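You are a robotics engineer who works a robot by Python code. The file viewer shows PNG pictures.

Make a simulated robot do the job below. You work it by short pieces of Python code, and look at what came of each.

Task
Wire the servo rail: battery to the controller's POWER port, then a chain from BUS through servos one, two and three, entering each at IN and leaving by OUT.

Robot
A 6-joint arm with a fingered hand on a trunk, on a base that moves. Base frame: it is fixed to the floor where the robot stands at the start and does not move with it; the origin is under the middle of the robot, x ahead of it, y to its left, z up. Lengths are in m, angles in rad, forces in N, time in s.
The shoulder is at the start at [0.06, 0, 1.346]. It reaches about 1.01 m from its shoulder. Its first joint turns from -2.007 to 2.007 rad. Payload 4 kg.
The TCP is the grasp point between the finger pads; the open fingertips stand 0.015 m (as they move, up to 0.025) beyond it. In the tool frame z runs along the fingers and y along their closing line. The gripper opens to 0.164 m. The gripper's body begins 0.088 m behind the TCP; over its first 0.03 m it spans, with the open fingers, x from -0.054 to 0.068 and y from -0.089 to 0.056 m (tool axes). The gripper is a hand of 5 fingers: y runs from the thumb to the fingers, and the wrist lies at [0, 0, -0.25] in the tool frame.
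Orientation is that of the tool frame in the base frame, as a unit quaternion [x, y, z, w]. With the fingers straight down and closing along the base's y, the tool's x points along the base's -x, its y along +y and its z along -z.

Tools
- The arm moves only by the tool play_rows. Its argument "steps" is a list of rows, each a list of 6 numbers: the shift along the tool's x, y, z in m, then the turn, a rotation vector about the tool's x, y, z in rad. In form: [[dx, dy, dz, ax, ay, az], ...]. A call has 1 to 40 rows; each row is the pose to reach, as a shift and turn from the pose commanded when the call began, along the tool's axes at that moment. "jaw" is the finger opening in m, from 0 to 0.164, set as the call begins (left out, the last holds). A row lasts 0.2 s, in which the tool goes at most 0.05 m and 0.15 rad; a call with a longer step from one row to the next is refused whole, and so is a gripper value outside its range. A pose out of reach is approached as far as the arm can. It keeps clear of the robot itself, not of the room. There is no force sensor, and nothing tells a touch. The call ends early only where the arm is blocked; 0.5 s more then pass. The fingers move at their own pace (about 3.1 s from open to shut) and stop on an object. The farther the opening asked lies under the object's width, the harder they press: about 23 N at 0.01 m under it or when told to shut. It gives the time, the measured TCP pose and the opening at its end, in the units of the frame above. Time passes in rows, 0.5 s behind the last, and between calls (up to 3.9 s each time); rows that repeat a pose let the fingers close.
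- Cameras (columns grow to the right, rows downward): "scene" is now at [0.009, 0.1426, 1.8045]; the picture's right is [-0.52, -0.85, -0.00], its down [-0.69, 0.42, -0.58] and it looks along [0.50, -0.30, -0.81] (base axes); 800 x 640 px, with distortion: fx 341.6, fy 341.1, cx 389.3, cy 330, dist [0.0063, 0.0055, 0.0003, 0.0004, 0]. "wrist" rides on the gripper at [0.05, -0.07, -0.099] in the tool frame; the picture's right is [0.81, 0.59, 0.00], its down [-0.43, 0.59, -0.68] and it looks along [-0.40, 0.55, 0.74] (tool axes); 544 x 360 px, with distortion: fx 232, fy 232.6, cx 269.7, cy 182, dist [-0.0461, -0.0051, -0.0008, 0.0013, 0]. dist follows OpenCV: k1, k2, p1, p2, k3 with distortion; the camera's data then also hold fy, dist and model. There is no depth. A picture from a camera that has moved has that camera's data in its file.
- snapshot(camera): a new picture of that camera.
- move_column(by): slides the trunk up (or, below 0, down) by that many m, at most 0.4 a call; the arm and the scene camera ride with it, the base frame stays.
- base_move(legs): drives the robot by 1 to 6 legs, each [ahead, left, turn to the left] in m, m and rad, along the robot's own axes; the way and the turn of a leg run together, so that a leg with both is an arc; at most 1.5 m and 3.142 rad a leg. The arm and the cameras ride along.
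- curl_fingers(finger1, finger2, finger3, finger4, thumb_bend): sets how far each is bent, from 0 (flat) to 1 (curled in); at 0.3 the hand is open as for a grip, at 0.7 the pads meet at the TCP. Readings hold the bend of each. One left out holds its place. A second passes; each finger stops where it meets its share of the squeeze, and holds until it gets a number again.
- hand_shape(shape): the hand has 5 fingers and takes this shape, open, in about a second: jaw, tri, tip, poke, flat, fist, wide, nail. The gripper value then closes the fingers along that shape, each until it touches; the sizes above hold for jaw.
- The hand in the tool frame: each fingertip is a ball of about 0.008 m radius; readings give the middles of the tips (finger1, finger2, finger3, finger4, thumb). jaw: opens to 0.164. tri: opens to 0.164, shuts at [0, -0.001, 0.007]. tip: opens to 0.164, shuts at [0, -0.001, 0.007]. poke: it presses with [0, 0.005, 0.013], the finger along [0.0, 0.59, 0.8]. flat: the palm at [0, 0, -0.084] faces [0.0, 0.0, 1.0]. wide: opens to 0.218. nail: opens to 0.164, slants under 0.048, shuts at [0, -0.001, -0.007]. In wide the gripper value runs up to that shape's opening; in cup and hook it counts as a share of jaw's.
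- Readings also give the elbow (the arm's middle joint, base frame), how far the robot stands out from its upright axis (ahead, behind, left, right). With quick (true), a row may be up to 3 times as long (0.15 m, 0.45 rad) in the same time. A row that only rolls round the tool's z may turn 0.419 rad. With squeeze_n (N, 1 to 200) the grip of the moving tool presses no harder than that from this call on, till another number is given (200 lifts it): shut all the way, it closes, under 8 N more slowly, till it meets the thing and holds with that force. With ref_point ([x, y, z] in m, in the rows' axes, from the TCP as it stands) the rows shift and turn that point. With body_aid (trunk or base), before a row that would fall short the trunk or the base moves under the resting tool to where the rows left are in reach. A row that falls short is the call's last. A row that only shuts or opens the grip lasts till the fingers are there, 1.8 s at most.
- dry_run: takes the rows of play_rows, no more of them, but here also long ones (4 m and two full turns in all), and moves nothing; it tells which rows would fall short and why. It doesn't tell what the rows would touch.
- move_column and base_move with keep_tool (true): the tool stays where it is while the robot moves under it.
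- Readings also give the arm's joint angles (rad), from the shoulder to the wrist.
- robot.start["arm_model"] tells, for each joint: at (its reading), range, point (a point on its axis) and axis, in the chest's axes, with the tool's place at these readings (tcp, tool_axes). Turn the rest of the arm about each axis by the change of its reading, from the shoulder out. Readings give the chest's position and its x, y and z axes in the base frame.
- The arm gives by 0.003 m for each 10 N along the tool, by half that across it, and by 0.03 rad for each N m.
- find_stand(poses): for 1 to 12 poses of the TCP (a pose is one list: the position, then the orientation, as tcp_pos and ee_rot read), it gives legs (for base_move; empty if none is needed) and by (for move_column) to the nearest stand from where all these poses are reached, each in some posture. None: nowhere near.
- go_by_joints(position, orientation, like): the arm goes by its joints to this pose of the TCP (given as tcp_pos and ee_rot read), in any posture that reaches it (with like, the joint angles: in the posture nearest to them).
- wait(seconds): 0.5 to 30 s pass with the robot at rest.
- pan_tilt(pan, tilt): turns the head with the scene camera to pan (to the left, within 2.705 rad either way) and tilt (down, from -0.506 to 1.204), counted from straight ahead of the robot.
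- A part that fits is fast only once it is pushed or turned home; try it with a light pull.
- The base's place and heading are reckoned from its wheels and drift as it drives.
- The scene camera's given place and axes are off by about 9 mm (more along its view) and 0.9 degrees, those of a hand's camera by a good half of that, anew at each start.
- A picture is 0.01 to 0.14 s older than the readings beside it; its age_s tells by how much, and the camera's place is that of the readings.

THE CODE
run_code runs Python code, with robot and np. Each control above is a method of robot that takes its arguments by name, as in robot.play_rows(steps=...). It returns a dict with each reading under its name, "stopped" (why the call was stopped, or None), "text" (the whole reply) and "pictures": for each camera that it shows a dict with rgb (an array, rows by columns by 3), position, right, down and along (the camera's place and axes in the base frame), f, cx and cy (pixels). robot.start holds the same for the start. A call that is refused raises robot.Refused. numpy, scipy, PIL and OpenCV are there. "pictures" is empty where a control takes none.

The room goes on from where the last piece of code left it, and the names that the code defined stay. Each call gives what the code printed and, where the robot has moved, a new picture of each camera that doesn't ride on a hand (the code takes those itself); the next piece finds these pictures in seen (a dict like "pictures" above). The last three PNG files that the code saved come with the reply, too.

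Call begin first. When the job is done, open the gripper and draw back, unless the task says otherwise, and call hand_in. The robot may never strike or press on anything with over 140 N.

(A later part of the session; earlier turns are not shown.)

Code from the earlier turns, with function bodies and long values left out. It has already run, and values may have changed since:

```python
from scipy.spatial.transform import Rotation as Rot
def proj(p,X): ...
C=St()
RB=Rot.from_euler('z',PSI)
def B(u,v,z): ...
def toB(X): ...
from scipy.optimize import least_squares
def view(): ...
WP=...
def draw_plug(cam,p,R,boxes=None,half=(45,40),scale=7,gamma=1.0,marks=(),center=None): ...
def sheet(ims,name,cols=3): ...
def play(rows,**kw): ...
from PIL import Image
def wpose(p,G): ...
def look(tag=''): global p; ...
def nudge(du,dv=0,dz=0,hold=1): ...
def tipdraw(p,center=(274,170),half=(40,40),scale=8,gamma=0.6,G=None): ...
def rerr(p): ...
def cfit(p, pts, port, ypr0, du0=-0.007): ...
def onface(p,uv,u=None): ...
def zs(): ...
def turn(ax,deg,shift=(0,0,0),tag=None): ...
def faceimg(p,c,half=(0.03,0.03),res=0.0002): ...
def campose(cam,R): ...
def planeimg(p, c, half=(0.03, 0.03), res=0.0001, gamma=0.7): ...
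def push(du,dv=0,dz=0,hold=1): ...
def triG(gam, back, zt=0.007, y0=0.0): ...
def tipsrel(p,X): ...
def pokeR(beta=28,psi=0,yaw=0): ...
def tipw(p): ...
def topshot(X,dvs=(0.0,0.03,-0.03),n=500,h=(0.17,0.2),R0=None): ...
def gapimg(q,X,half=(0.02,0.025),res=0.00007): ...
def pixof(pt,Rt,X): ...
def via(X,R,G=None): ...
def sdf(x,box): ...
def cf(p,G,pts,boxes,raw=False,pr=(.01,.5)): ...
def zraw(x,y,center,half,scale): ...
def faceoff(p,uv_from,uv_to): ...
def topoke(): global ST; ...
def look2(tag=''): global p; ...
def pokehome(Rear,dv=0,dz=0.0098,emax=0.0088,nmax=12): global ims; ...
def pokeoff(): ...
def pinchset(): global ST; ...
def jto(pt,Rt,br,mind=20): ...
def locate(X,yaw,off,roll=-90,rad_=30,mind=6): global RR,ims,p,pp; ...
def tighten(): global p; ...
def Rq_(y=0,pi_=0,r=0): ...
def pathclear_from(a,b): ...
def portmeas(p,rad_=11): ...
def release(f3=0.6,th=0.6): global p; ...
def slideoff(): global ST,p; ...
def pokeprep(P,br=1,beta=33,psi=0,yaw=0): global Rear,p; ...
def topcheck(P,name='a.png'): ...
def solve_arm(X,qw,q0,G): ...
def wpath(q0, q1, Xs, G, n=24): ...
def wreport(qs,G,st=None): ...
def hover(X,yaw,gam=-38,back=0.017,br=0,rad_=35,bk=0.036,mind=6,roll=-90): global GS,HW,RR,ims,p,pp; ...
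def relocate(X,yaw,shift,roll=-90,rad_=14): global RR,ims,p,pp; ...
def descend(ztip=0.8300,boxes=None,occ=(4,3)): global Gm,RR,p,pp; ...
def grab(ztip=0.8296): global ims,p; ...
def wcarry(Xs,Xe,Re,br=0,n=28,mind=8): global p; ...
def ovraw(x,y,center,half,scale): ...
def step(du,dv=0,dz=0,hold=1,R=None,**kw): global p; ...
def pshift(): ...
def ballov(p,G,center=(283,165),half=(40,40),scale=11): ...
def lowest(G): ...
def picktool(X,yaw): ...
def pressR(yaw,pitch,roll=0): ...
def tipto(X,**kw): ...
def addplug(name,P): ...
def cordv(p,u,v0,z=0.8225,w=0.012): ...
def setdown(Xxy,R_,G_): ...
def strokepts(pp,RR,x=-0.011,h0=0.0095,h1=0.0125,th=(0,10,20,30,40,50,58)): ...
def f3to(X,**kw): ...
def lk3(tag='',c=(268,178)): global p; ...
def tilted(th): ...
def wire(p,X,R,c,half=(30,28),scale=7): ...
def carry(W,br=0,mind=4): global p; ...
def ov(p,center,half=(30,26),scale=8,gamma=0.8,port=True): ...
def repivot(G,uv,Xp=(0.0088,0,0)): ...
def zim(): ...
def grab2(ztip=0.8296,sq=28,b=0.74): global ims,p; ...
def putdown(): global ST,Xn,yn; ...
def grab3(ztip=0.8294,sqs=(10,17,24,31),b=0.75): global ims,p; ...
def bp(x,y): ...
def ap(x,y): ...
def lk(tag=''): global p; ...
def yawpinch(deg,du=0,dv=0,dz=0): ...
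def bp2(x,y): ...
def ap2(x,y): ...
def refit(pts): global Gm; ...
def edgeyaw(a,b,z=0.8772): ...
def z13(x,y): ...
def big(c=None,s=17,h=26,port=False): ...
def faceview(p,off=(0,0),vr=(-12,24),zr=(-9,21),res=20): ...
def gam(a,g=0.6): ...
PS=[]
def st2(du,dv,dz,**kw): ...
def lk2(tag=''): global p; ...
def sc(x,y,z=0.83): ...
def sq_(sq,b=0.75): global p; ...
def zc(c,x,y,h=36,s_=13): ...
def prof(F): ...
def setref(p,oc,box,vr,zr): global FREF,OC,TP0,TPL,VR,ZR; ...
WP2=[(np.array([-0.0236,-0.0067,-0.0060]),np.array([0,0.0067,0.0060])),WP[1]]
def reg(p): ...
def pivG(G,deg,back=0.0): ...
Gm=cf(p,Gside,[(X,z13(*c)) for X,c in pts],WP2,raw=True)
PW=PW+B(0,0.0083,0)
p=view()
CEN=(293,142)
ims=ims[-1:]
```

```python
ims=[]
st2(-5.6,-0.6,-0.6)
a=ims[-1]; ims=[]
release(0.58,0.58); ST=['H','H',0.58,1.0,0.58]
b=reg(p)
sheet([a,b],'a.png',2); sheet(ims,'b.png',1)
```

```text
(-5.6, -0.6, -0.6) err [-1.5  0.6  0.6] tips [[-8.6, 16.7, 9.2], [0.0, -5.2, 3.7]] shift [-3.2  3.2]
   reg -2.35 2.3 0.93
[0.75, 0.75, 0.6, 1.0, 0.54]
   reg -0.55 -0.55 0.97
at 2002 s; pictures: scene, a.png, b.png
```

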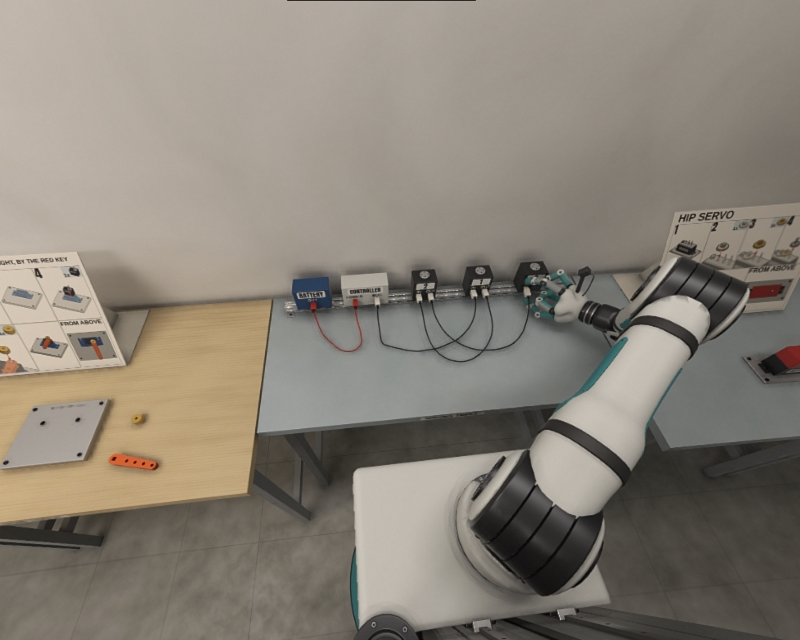

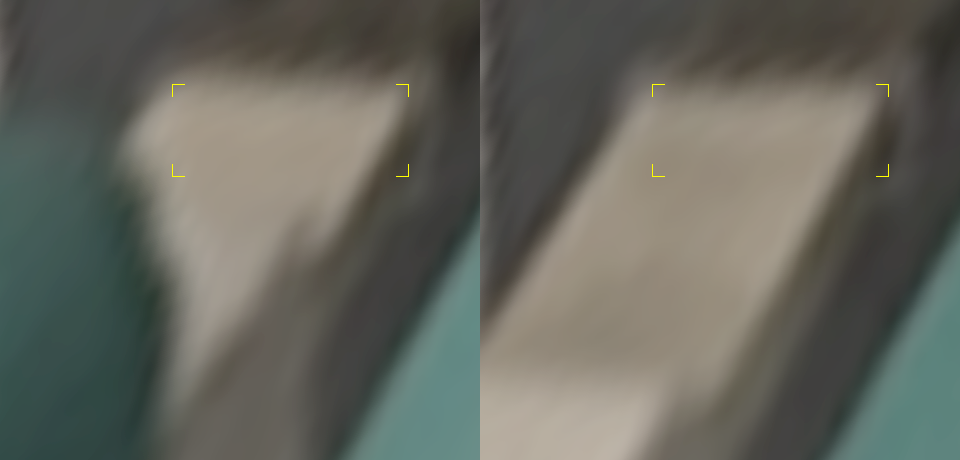

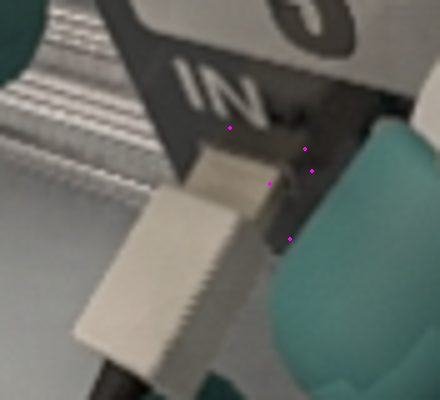

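```python
p=view()
im=np.array(Image.fromarray(p['rgb']).resize((1632,1080),Image.BICUBIC)); Image.fromarray(im).save('a.png')
s=robot.snapshot(camera='scene')['pictures']['scene']
Image.fromarray(s['rgb'][255:345,490:610]).resize((1200,900),Image.BICUBIC).save('b.png')
print(p['tips']*1e3, C.r['bend'])
print(WP,WP2)
```

```text
[[ 26.7  -9.2 -31.6]
 [ 15.8  21.4 -32. ]
 [-18.1  24.1   6.9]
 [ 20.3   6.3 -47. ]
 [  0.3 -39.9   4.4]] [0.75, 0.75, 0.6, 1.0, 0.54]
[(array([-0.0238, -0.0061, -0.0065]), array([0.    , 0.0061, 0.0065])), (array([ 0.    , -0.0059, -0.0023]), array([0.0088, 0.0059, 0.0023]))] [(array([-0.0236, -0.0067, -0.006 ]), array([0.    , 0.0067, 0.006 ])), (array([ 0.    , -0.0059, -0.0023]), array([0.0088, 0.0059, 0.0023]))]
at 2003 s; pictures: a.png, b.png
```

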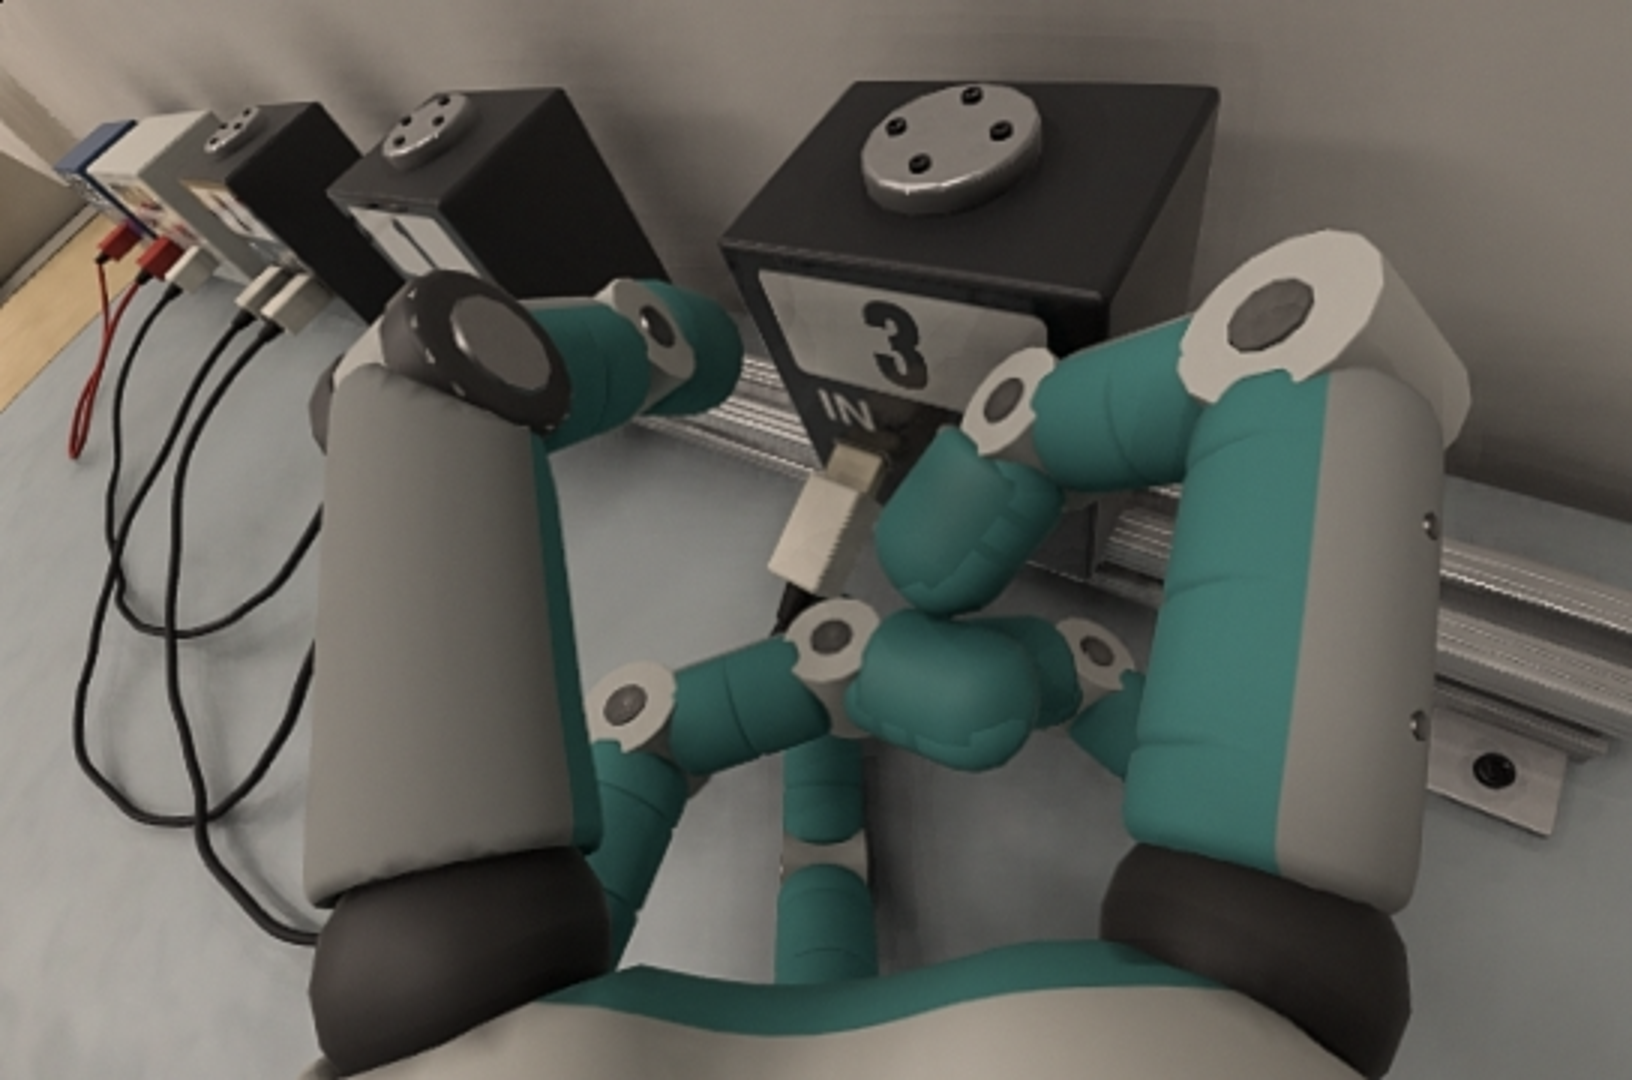

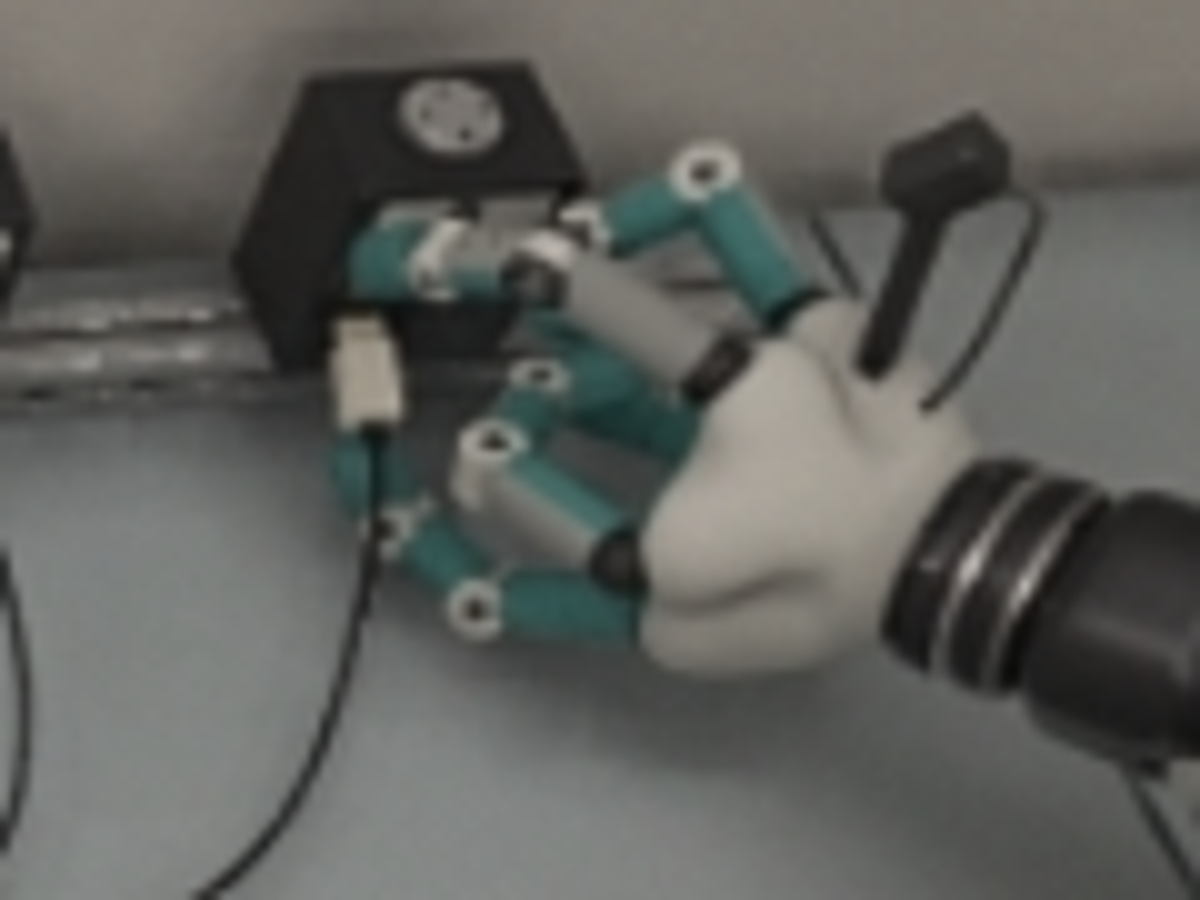

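```python
Image.fromarray(ov(p,(276,176),(36,36),13,port=False)).save('a.png')
print(toB(np.array(p['position'])-PW)*1e3)
T=p['pt']+p['Rt'].apply(p['tips']); print((np.array([toB(t-PW) for t in T])*1e3).round(1))
```

```text
[-71.0681 -73.9551 119.3546]
[[-31.  -41.9  33.7]
 [-38.6 -46.6   2.5]
 [-30.3  -1.1 -20.4]
 [-47.1 -52.5  21.6]
 [-19.8  10.   44.4]]
at 2003 s; pictures: a.png
```

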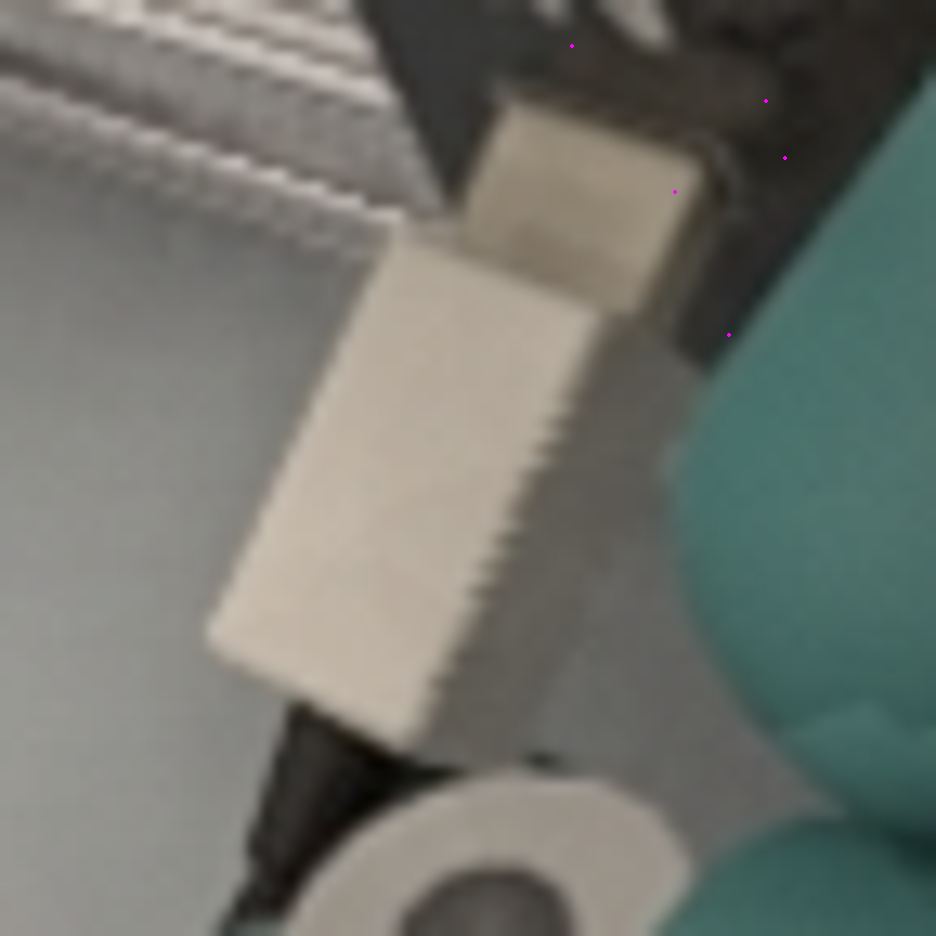

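```python
zz=lambda x,y: zraw(x,y,(276,176),(36,36),13)
pts=[((0,.0067,.006),zz(398,232)),((0,-.0067,.006),zz(603,316)),((-.0236,-.0067,.006),zz(408,750)),((-.0236,.0067,.006),zz(203,638))]
mouth=[((.0059,.0023),zz(508,100)),((-.0059,.0023),zz(703,160))]
def hangfit(p,pts,mouth,extra=(),du0=-0.001):
    def pose(x): return PW+B(*x[:3]), Rq_(*x[3:6])
    def f(x):
        o,R=pose(x); r=[(proj(p,o+R.apply(X))-uv)/0.3 for X,uv in list(pts)+list(extra)]
        for (y,z),uv in mouth:
            X=o+R.apply([x[6],y,z]); r.append((proj(p,X)-uv)/0.4); r.append([(toB(X-PW)[0]-du0)/0.001])
        r.append([x[5]/4])
        return np.concatenate(r)
    s=least_squares(f,np.array([-.008,0,-.002,0,-15,0,.007]),x_scale=[.001]*3+[2]*3+[.001])
    print((s.x[:3]*1e3).round(1),s.x[3:6].round(1),'visible nose',round(s.x[6]*1e3,1),'res',s.fun.round(1), 'sd',np.sqrt(np.diag(np.linalg.inv(s.jac.T@s.jac))).round(4))
    return pose(s.x)
o,R=hangfit(p,pts,mouth)
Image.fromarray(draw_plug(p,o,R,boxes=WP2,scale=13,half=(36,36),gamma=0.8)[::-1,::-1] if False else draw_plug(p,o,R,boxes=WP2,scale=13,half=(36,36),gamma=0.8)).save('a.png')
```

```text
[ 231.4  306.2 -544.6] [  46.5   51.5 -116.7] visible nose -546.1 res [  3.4 -60.6  46.6 -47.5  -4.4  65.1 -47.3  45.   -8.1  -0.1  -4.4  11.3  -5.   -2.6 -29.2] sd [0.0215 0.0279 0.0485 0.6206 0.3042 2.1631 0.0598]
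at 2003 s; pictures: a.png
```

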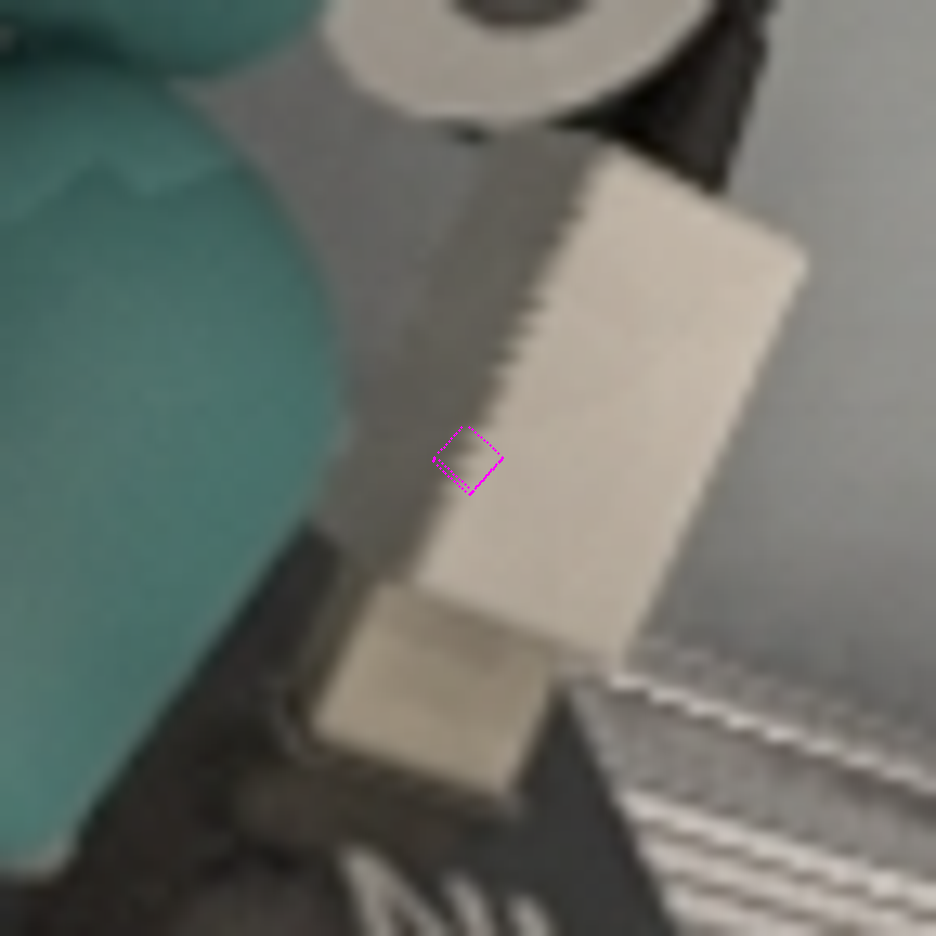

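```python
zz=lambda x,y: np.array([276-36+x/13-.5,176-36+y/13-.5])
pts=[((0,.0067,.006),zz(398,232)),((0,-.0067,.006),zz(603,316)),((-.0236,-.0067,.006),zz(408,750)),((-.0236,.0067,.006),zz(203,638))]
mouth=[((.0059,.0023),zz(508,100)),((-.0059,.0023),zz(703,160))]
o,R=hangfit(p,pts,mouth)
Image.fromarray(draw_plug(p,o,R,boxes=WP2,scale=13,half=(36,36),gamma=0.8)[::-1,::-1]).save('a.png')
```

```text
[-7.5  1.  -4.3] [ -3.6 -21.    0.1] visible nose 9.0 res [-0.7 -1.1  0.8 -0.3 -0.7 -0.1  0.4  1.4  0.8 -0.7  1.4 -0.9  1.2  0.6  0. ] sd [0.0003 0.0005 0.0008 0.783  1.4054 1.4271 0.0003]
at 2003 s; pictures: a.png
```

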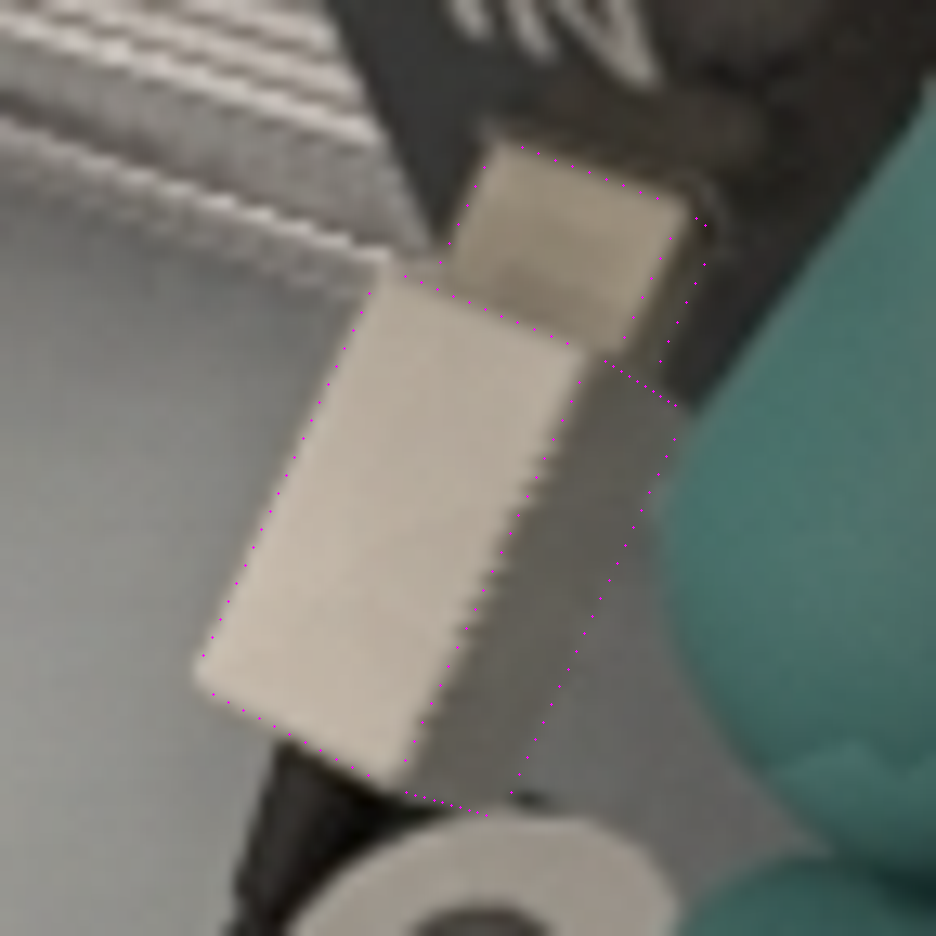

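```python
for t in PS[-2]['tips'][[2,4]]: print((toB(p['pt']+p['Rt'].apply(t)-PW)*1e3).round(1))
print((toB(C.p+C.R.apply(Gm[0])-PW)*1e3).round(1), (RB.inv()*C.R*Rot.from_matrix(Gm[1])).as_euler('ZYX',degrees=True))
```

```text
[-22.4  -3.5 -11.4]
[-20.9  -4.   12.7]
[-5.6 -0.6 -0.6] [-0.5  0.5 -2. ]
at 2003 s; pictures: none, as the robot has not moved
```

```python
def tb(): return (np.array([toB(t-PW) for t in p['pt']+p['Rt'].apply(p['tips'][[2,4]])])*1e3).round(1).tolist()
def fs(**kw):
    global p
    C.r=robot.curl_fingers(**kw); C.r=robot.wait(seconds=0.5); p=view(); print(kw,C.r['bend'],tb())
    ims.append(ov(p,(276,172),(36,36),6,port=False))
ims=[ov(p,(276,172),(36,36),6,port=False)]
fs(finger3=0.60); fs(finger3=0.615)
sheet(ims,'a.png',3)
```

```text
{'finger3': 0.6} [0.75, 0.75, 0.6, 1.0, 0.53] [[-29.6, -1.3, -19.1], [-19.8, 10.0, 44.4]]
{'finger3': 0.615} [0.75, 0.75, 0.61, 1.0, 0.53] [[-28.5, -0.9, -17.1], [-19.8, 10.0, 44.4]]
at 2006 s; pictures: scene, a.png
```

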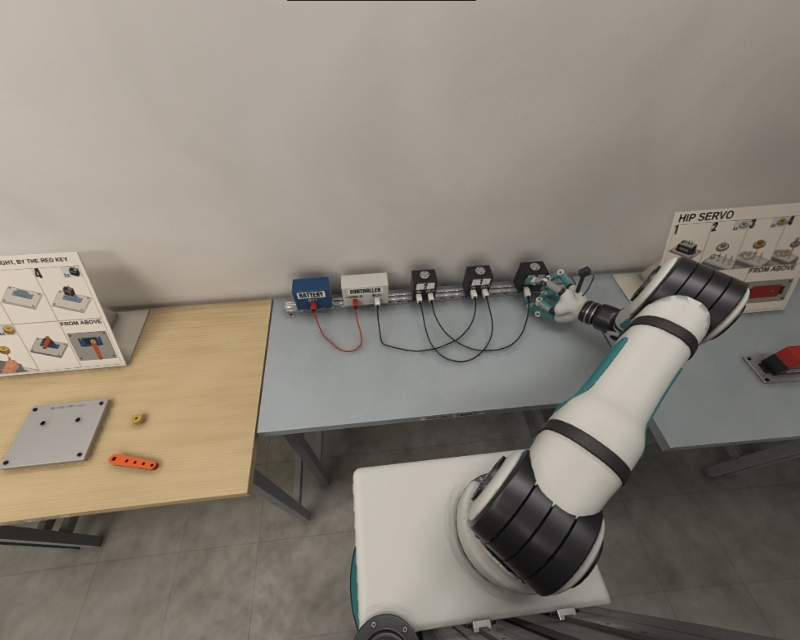

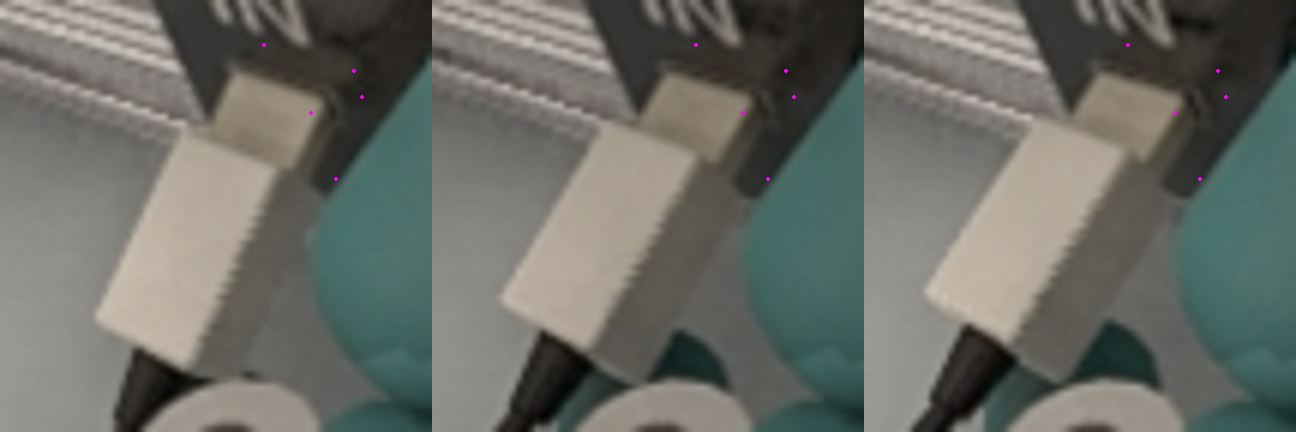

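```python
Image.fromarray(ov(p,(276,176),(36,36),13,port=False)).save('a.png')
```

```text
at 2006 s; pictures: a.png
```

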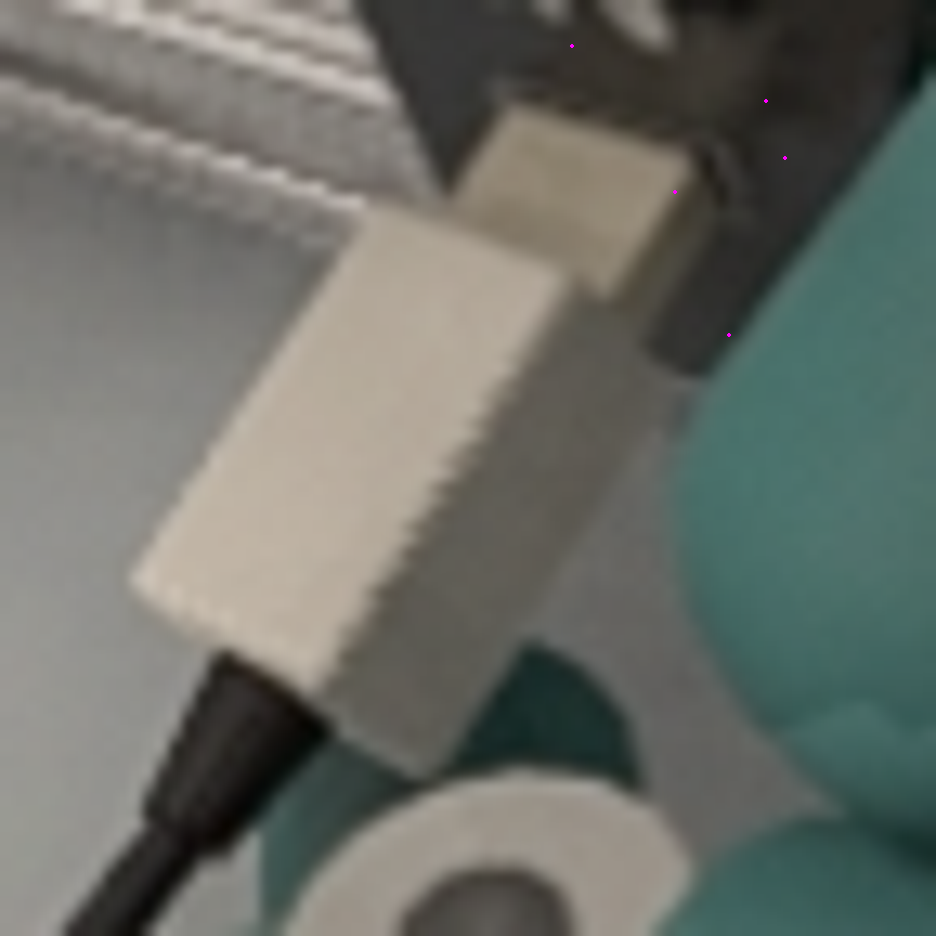

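```python
pts=[((0,.0067,.006),zz(370,203)),((0,-.0067,.006),zz(573,275)),((-.0236,-.0067,.006),zz(318,695)),((-.0236,.0067,.006),zz(128,582)),((-.0236,-.0067,-.006),zz(425,782))]
mouth=[((.0059,.0023),zz(510,103)),((-.0059,.0023),zz(696,155))]
o,R=hangfit(p,pts,mouth)
T=p['pt']+p['Rt'].apply(p['tips'][[2,4]]); print('tips in plug frame',(R.inv().apply(T-o)*1e3).round(1))
Image.fromarray(draw_plug(p,o,R,boxes=WP2,scale=13,half=(36,36),gamma=0.8,marks=[T[0]])[::-1,::-1]).save('a.png')
```

```text
[-9.2  1.  -1.8] [-4.3 -7.8 -4.9] visible nose 9.3 res [ 1.1 -0.7  0.8  0.8 -0.1 -1.3 -0.9  1.7  0.1  0.2 -0.1 -1.3  1.2 -1.6  0.6  0.1 -1.2] sd [0.0003 0.0004 0.0007 0.6054 0.9662 0.973  0.0003]
tips in plug frame [[-21.   -2.3 -12.9]
 [ -4.9   4.1  47.8]]
at 2006 s; pictures: a.png
```

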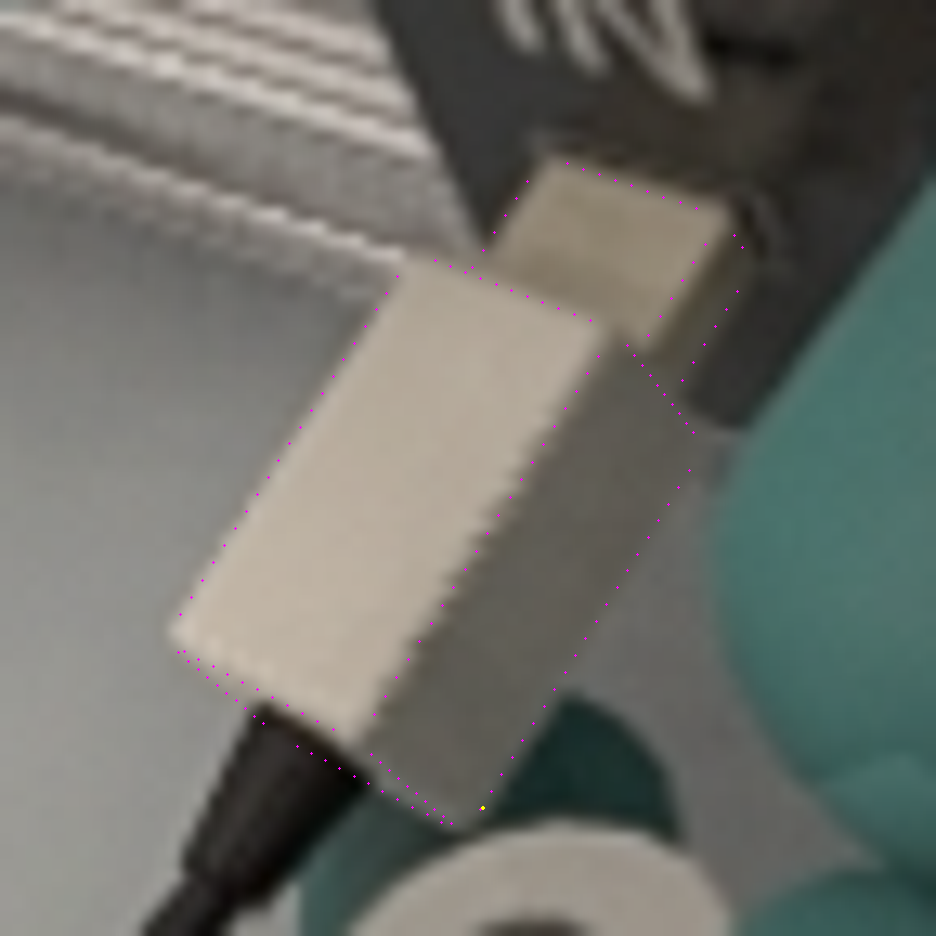

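```python
ims=[]
fs(finger3=0.628); fs(thumb_bend=0.62); fs(thumb_bend=0.65)
sheet(ims,'a.png',3)
```

```text
{'finger3': 0.628} [0.75, 0.75, 0.62, 1.0, 0.53] [[-28.4, -1.5, -16.2], [-19.8, 10.0, 44.4]]
{'thumb_bend': 0.62} [0.75, 0.75, 0.62, 1.0, 0.62] [[-28.4, -1.5, -16.2], [-20.0, 3.1, 27.6]]
{'thumb_bend': 0.65} [0.75, 0.75, 0.62, 1.0, 0.66] [[-28.4, -1.5, -16.2], [-21.4, -1.0, 21.2]]
at 2010 s; pictures: scene, a.png
```

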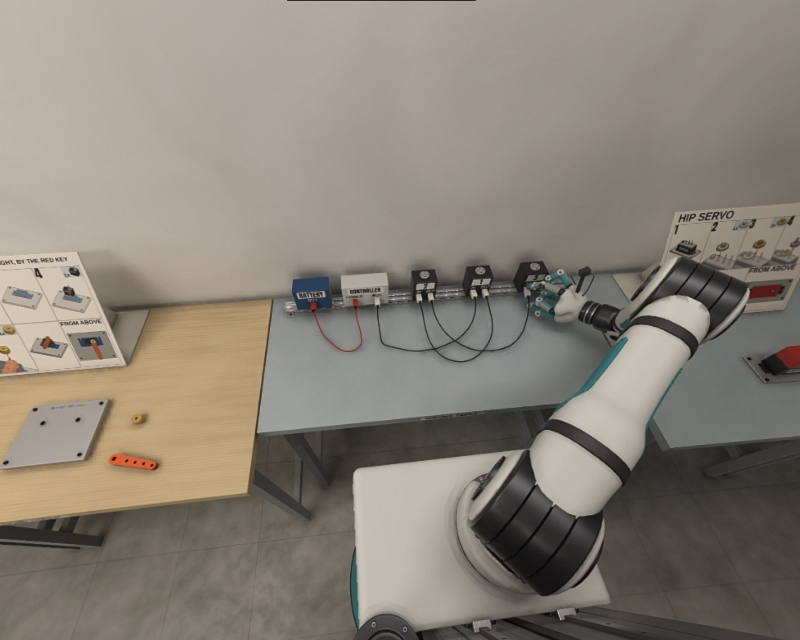

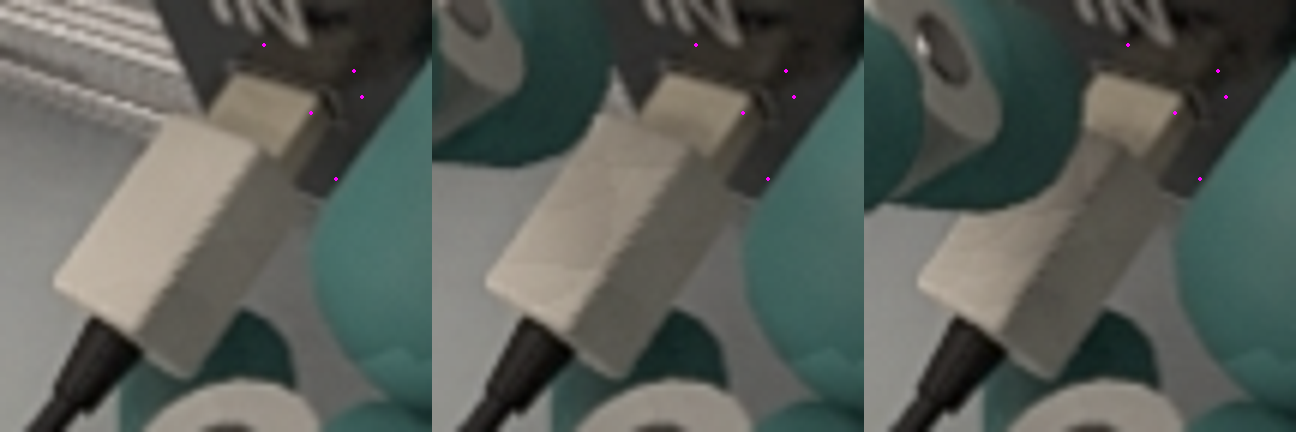

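```python
ims=[]
fs(finger3=0.64); fs(finger3=0.652)
sheet(ims,'a.png',3)
Image.fromarray(ov(p,(276,176),(36,36),13,port=False)).save('b.png')
```

```text
{'finger3': 0.64} [0.75, 0.75, 0.63, 1.0, 0.66] [[-26.3, -3.6, -11.4], [-21.4, -1.0, 21.2]]
{'finger3': 0.652} [0.75, 0.75, 0.65, 1.0, 0.66] [[-26.4, -1.8, -10.2], [-21.4, -1.0, 21.2]]
at 2013 s; pictures: scene, a.png, b.png
```

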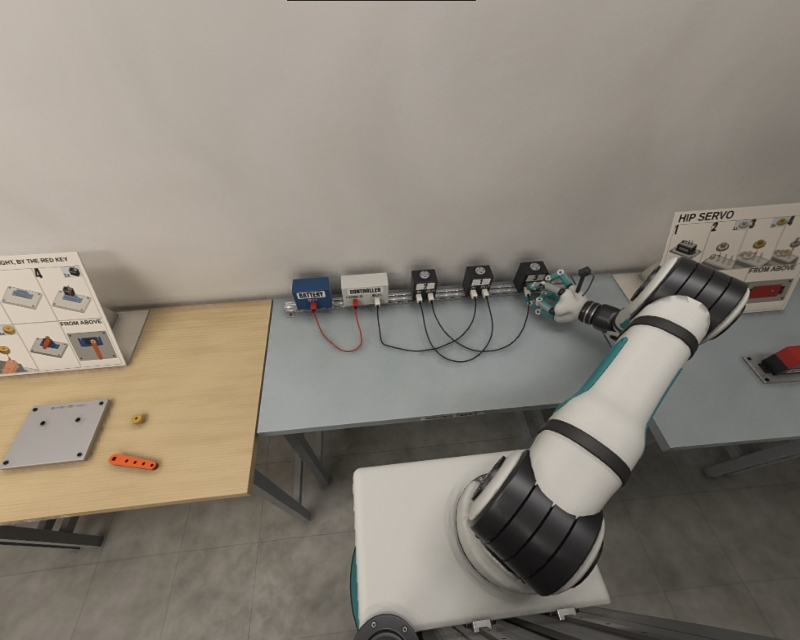

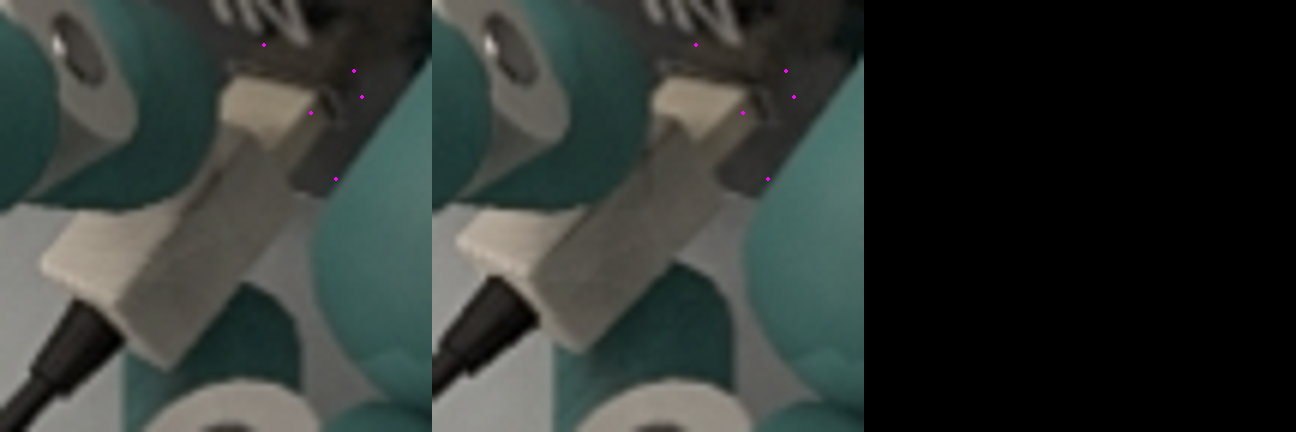

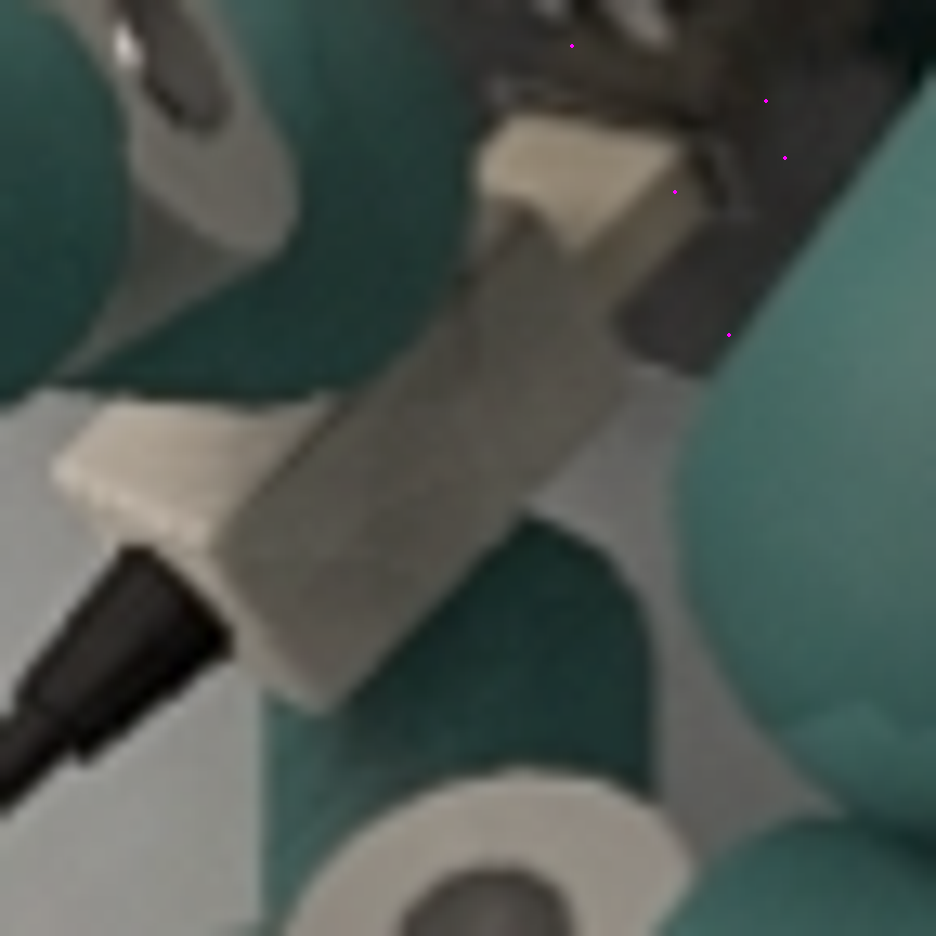

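```python
pts=[((0,-.0067,.006),zz(528,205)),((-.0236,-.0067,.006),zz(215,552)),((-.0236,.0067,.006),zz(48,468)),((-.0236,-.0067,-.006),zz(320,715)),((0,-.0059,.0023),zz(572,255))]
mouth=[((.0059,.0023),zz(515,113)),((-.0059,.0023),zz(688,138))]
o,R=hangfit(p,pts,mouth)
T=p['pt']+p['Rt'].apply(p['tips'][[2,4]]); print('tips in plug frame',(R.inv().apply(T-o)*1e3).round(1))
Image.fromarray(draw_plug(p,o,R,boxes=WP2,scale=13,half=(36,36),gamma=0.8,marks=[T[0],T[1]])[::-1,::-1]).save('a.png')
print(p['tips']*1e3)
```

```text
[-9.6  1.2  1.2] [ -8.6   5.9 -15.2] visible nose 8.9 res [ 4.2  0.2 -1.  -1.3 -0.3  0.8  0.9  0.5 -2.5  1.1  0.4 -2.3  1.2 -2.3  0.6 -0.2 -3.8] sd [0.0003 0.0004 0.0006 0.6863 0.9152 0.9165 0.0003]
tips in plug frame [[-14.9  -1.9 -14. ]
 [-13.3  -8.7  17.1]]
[[ 26.7  -9.2 -31.6]
 [ 15.8  21.4 -32. ]
 [-12.   15.    6.8]
 [ 20.3   6.3 -47. ]
 [  0.1 -14.2   2.9]]
at 2013 s; pictures: a.png
```

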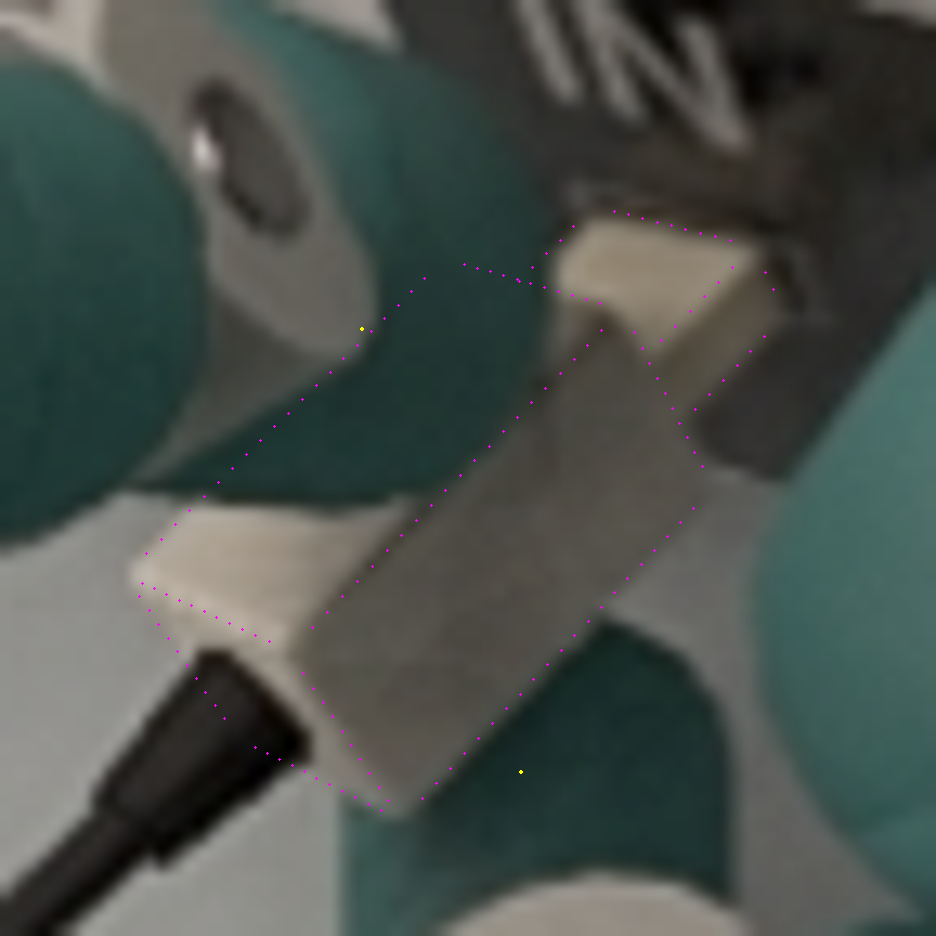

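```python
ims=[]
play([(C.p,C.R)],squeeze_n=8)
fs(thumb_bend=0.662); fs(thumb_bend=0.672)
sheet(ims,'a.png',3)
Image.fromarray(ov(p,(276,176),(36,36),13,port=False)).save('b.png')
```

```text
{'thumb_bend': 0.662} [0.75, 0.75, 0.65, 1.0, 0.67] [[-26.4, -1.8, -10.2], [-20.4, -1.8, 18.3]]
{'thumb_bend': 0.672} [0.75, 0.75, 0.64, 1.0, 0.67] [[-24.6, -3.4, -10.6], [-22.7, -3.3, 15.8]]
at 2017 s; pictures: scene, a.png, b.png
```

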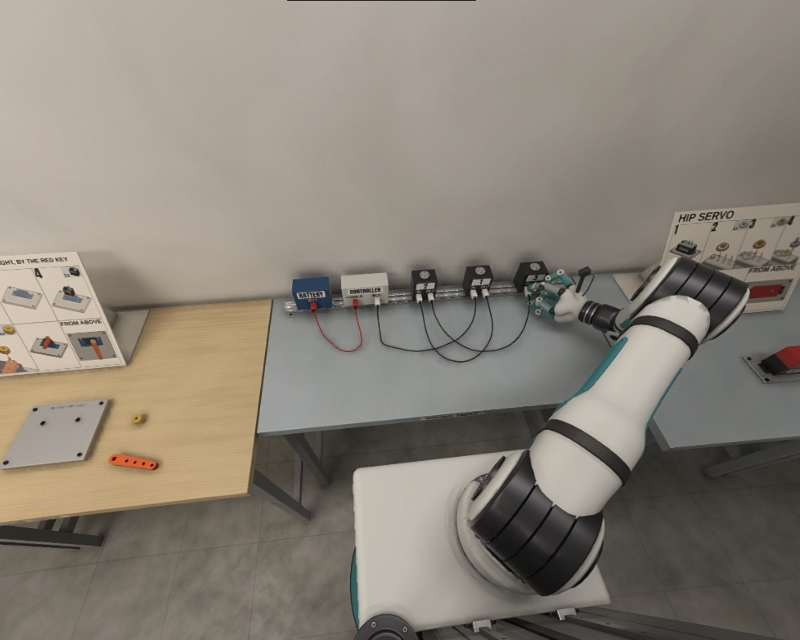

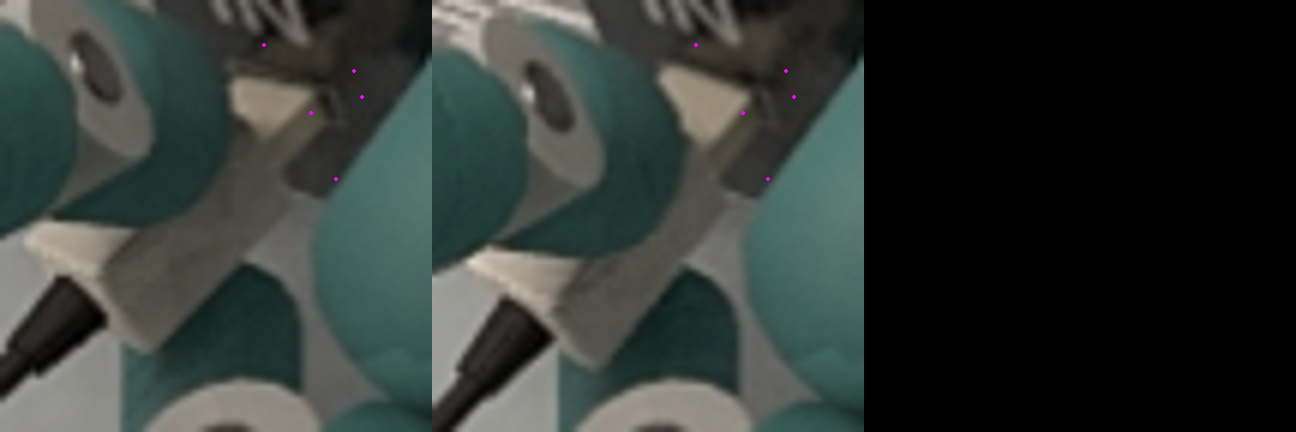

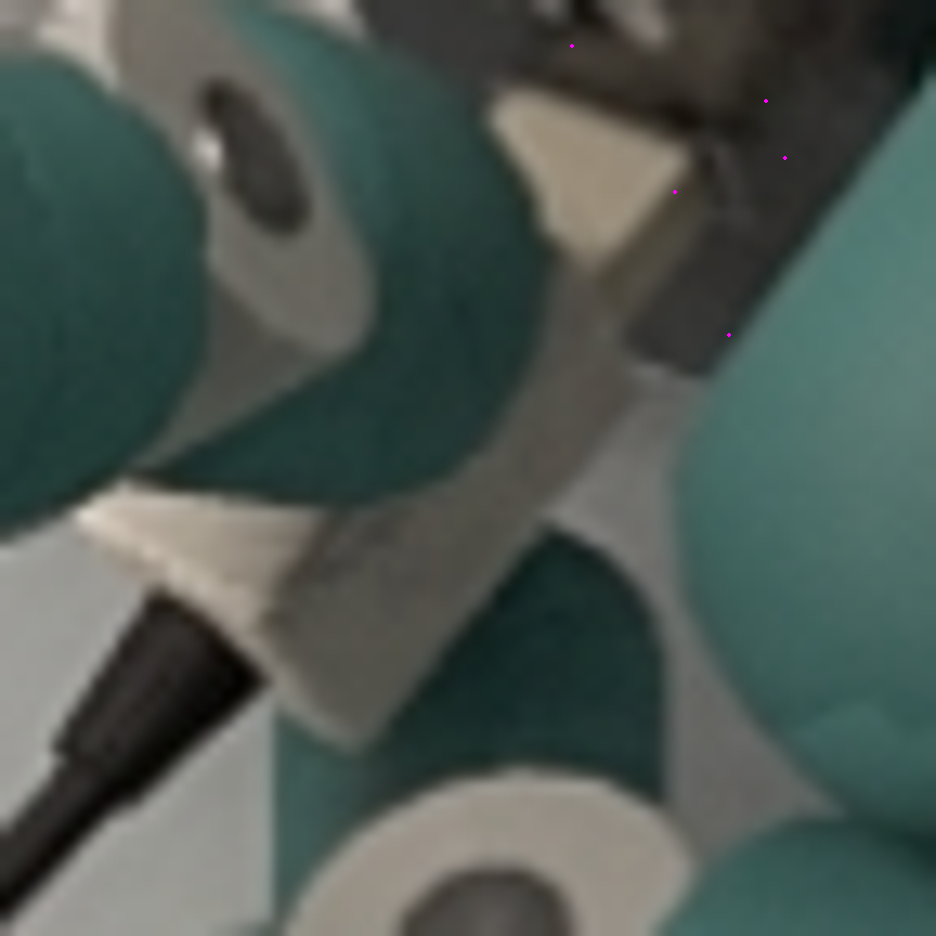

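```python
pts=[((-.0236,-.0067,.006),zz(262,630)),((-.0236,.0067,.006),zz(72,518)),((-.0236,-.0067,-.006),zz(355,755)),((0,-.0059,.0023),zz(590,272))]
mouth=[((.0059,.0023),zz(505,90)),((-.0059,.0023),zz(695,153))]
o,R=hangfit(p,pts,mouth)
T=p['pt']+p['Rt'].apply(p['tips'][[2,4]]); print('tips in plug frame',(R.inv().apply(T-o)*1e3).round(1))
Image.fromarray(draw_plug(p,o,R,boxes=WP2,scale=13,half=(36,36),gamma=0.8,marks=[T[0],T[1]])[::-1,::-1]).save('a.png')
print(p['tips']*1e3)
print('earlier grip', (Rot.from_matrix(Gm[1]).inv().apply(PS[-2]['tips'][[2,4]]-Gm[0])*1e3).round(1))
```

```text
[-10.5  -0.8   3.4] [-7.1 -0.6 -4.5] visible nose 8.3 res [ 0.4 -0.7 -0.7 -0.9  1.6  0.  -0.8  2.2  0.8 -1.4 -0.5 -1.3  0.1 -2.  -1.1] sd [0.0003 0.0005 0.0007 0.7083 0.9995 1.0567 0.0003]
tips in plug frame [[-13.8  -3.2 -14.2]
 [-11.7  -4.9  12.1]]
[[ 26.7  -9.2 -31.6]
 [ 15.8  21.4 -32. ]
 [ -9.9  16.    7.3]
 [ 20.3   6.3 -47. ]
 [ -0.8  -8.3   1.9]]
earlier grip [[-16.9  -1.8 -11.8]
 [-15.8  -3.   12.3]]
at 2017 s; pictures: a.png
```

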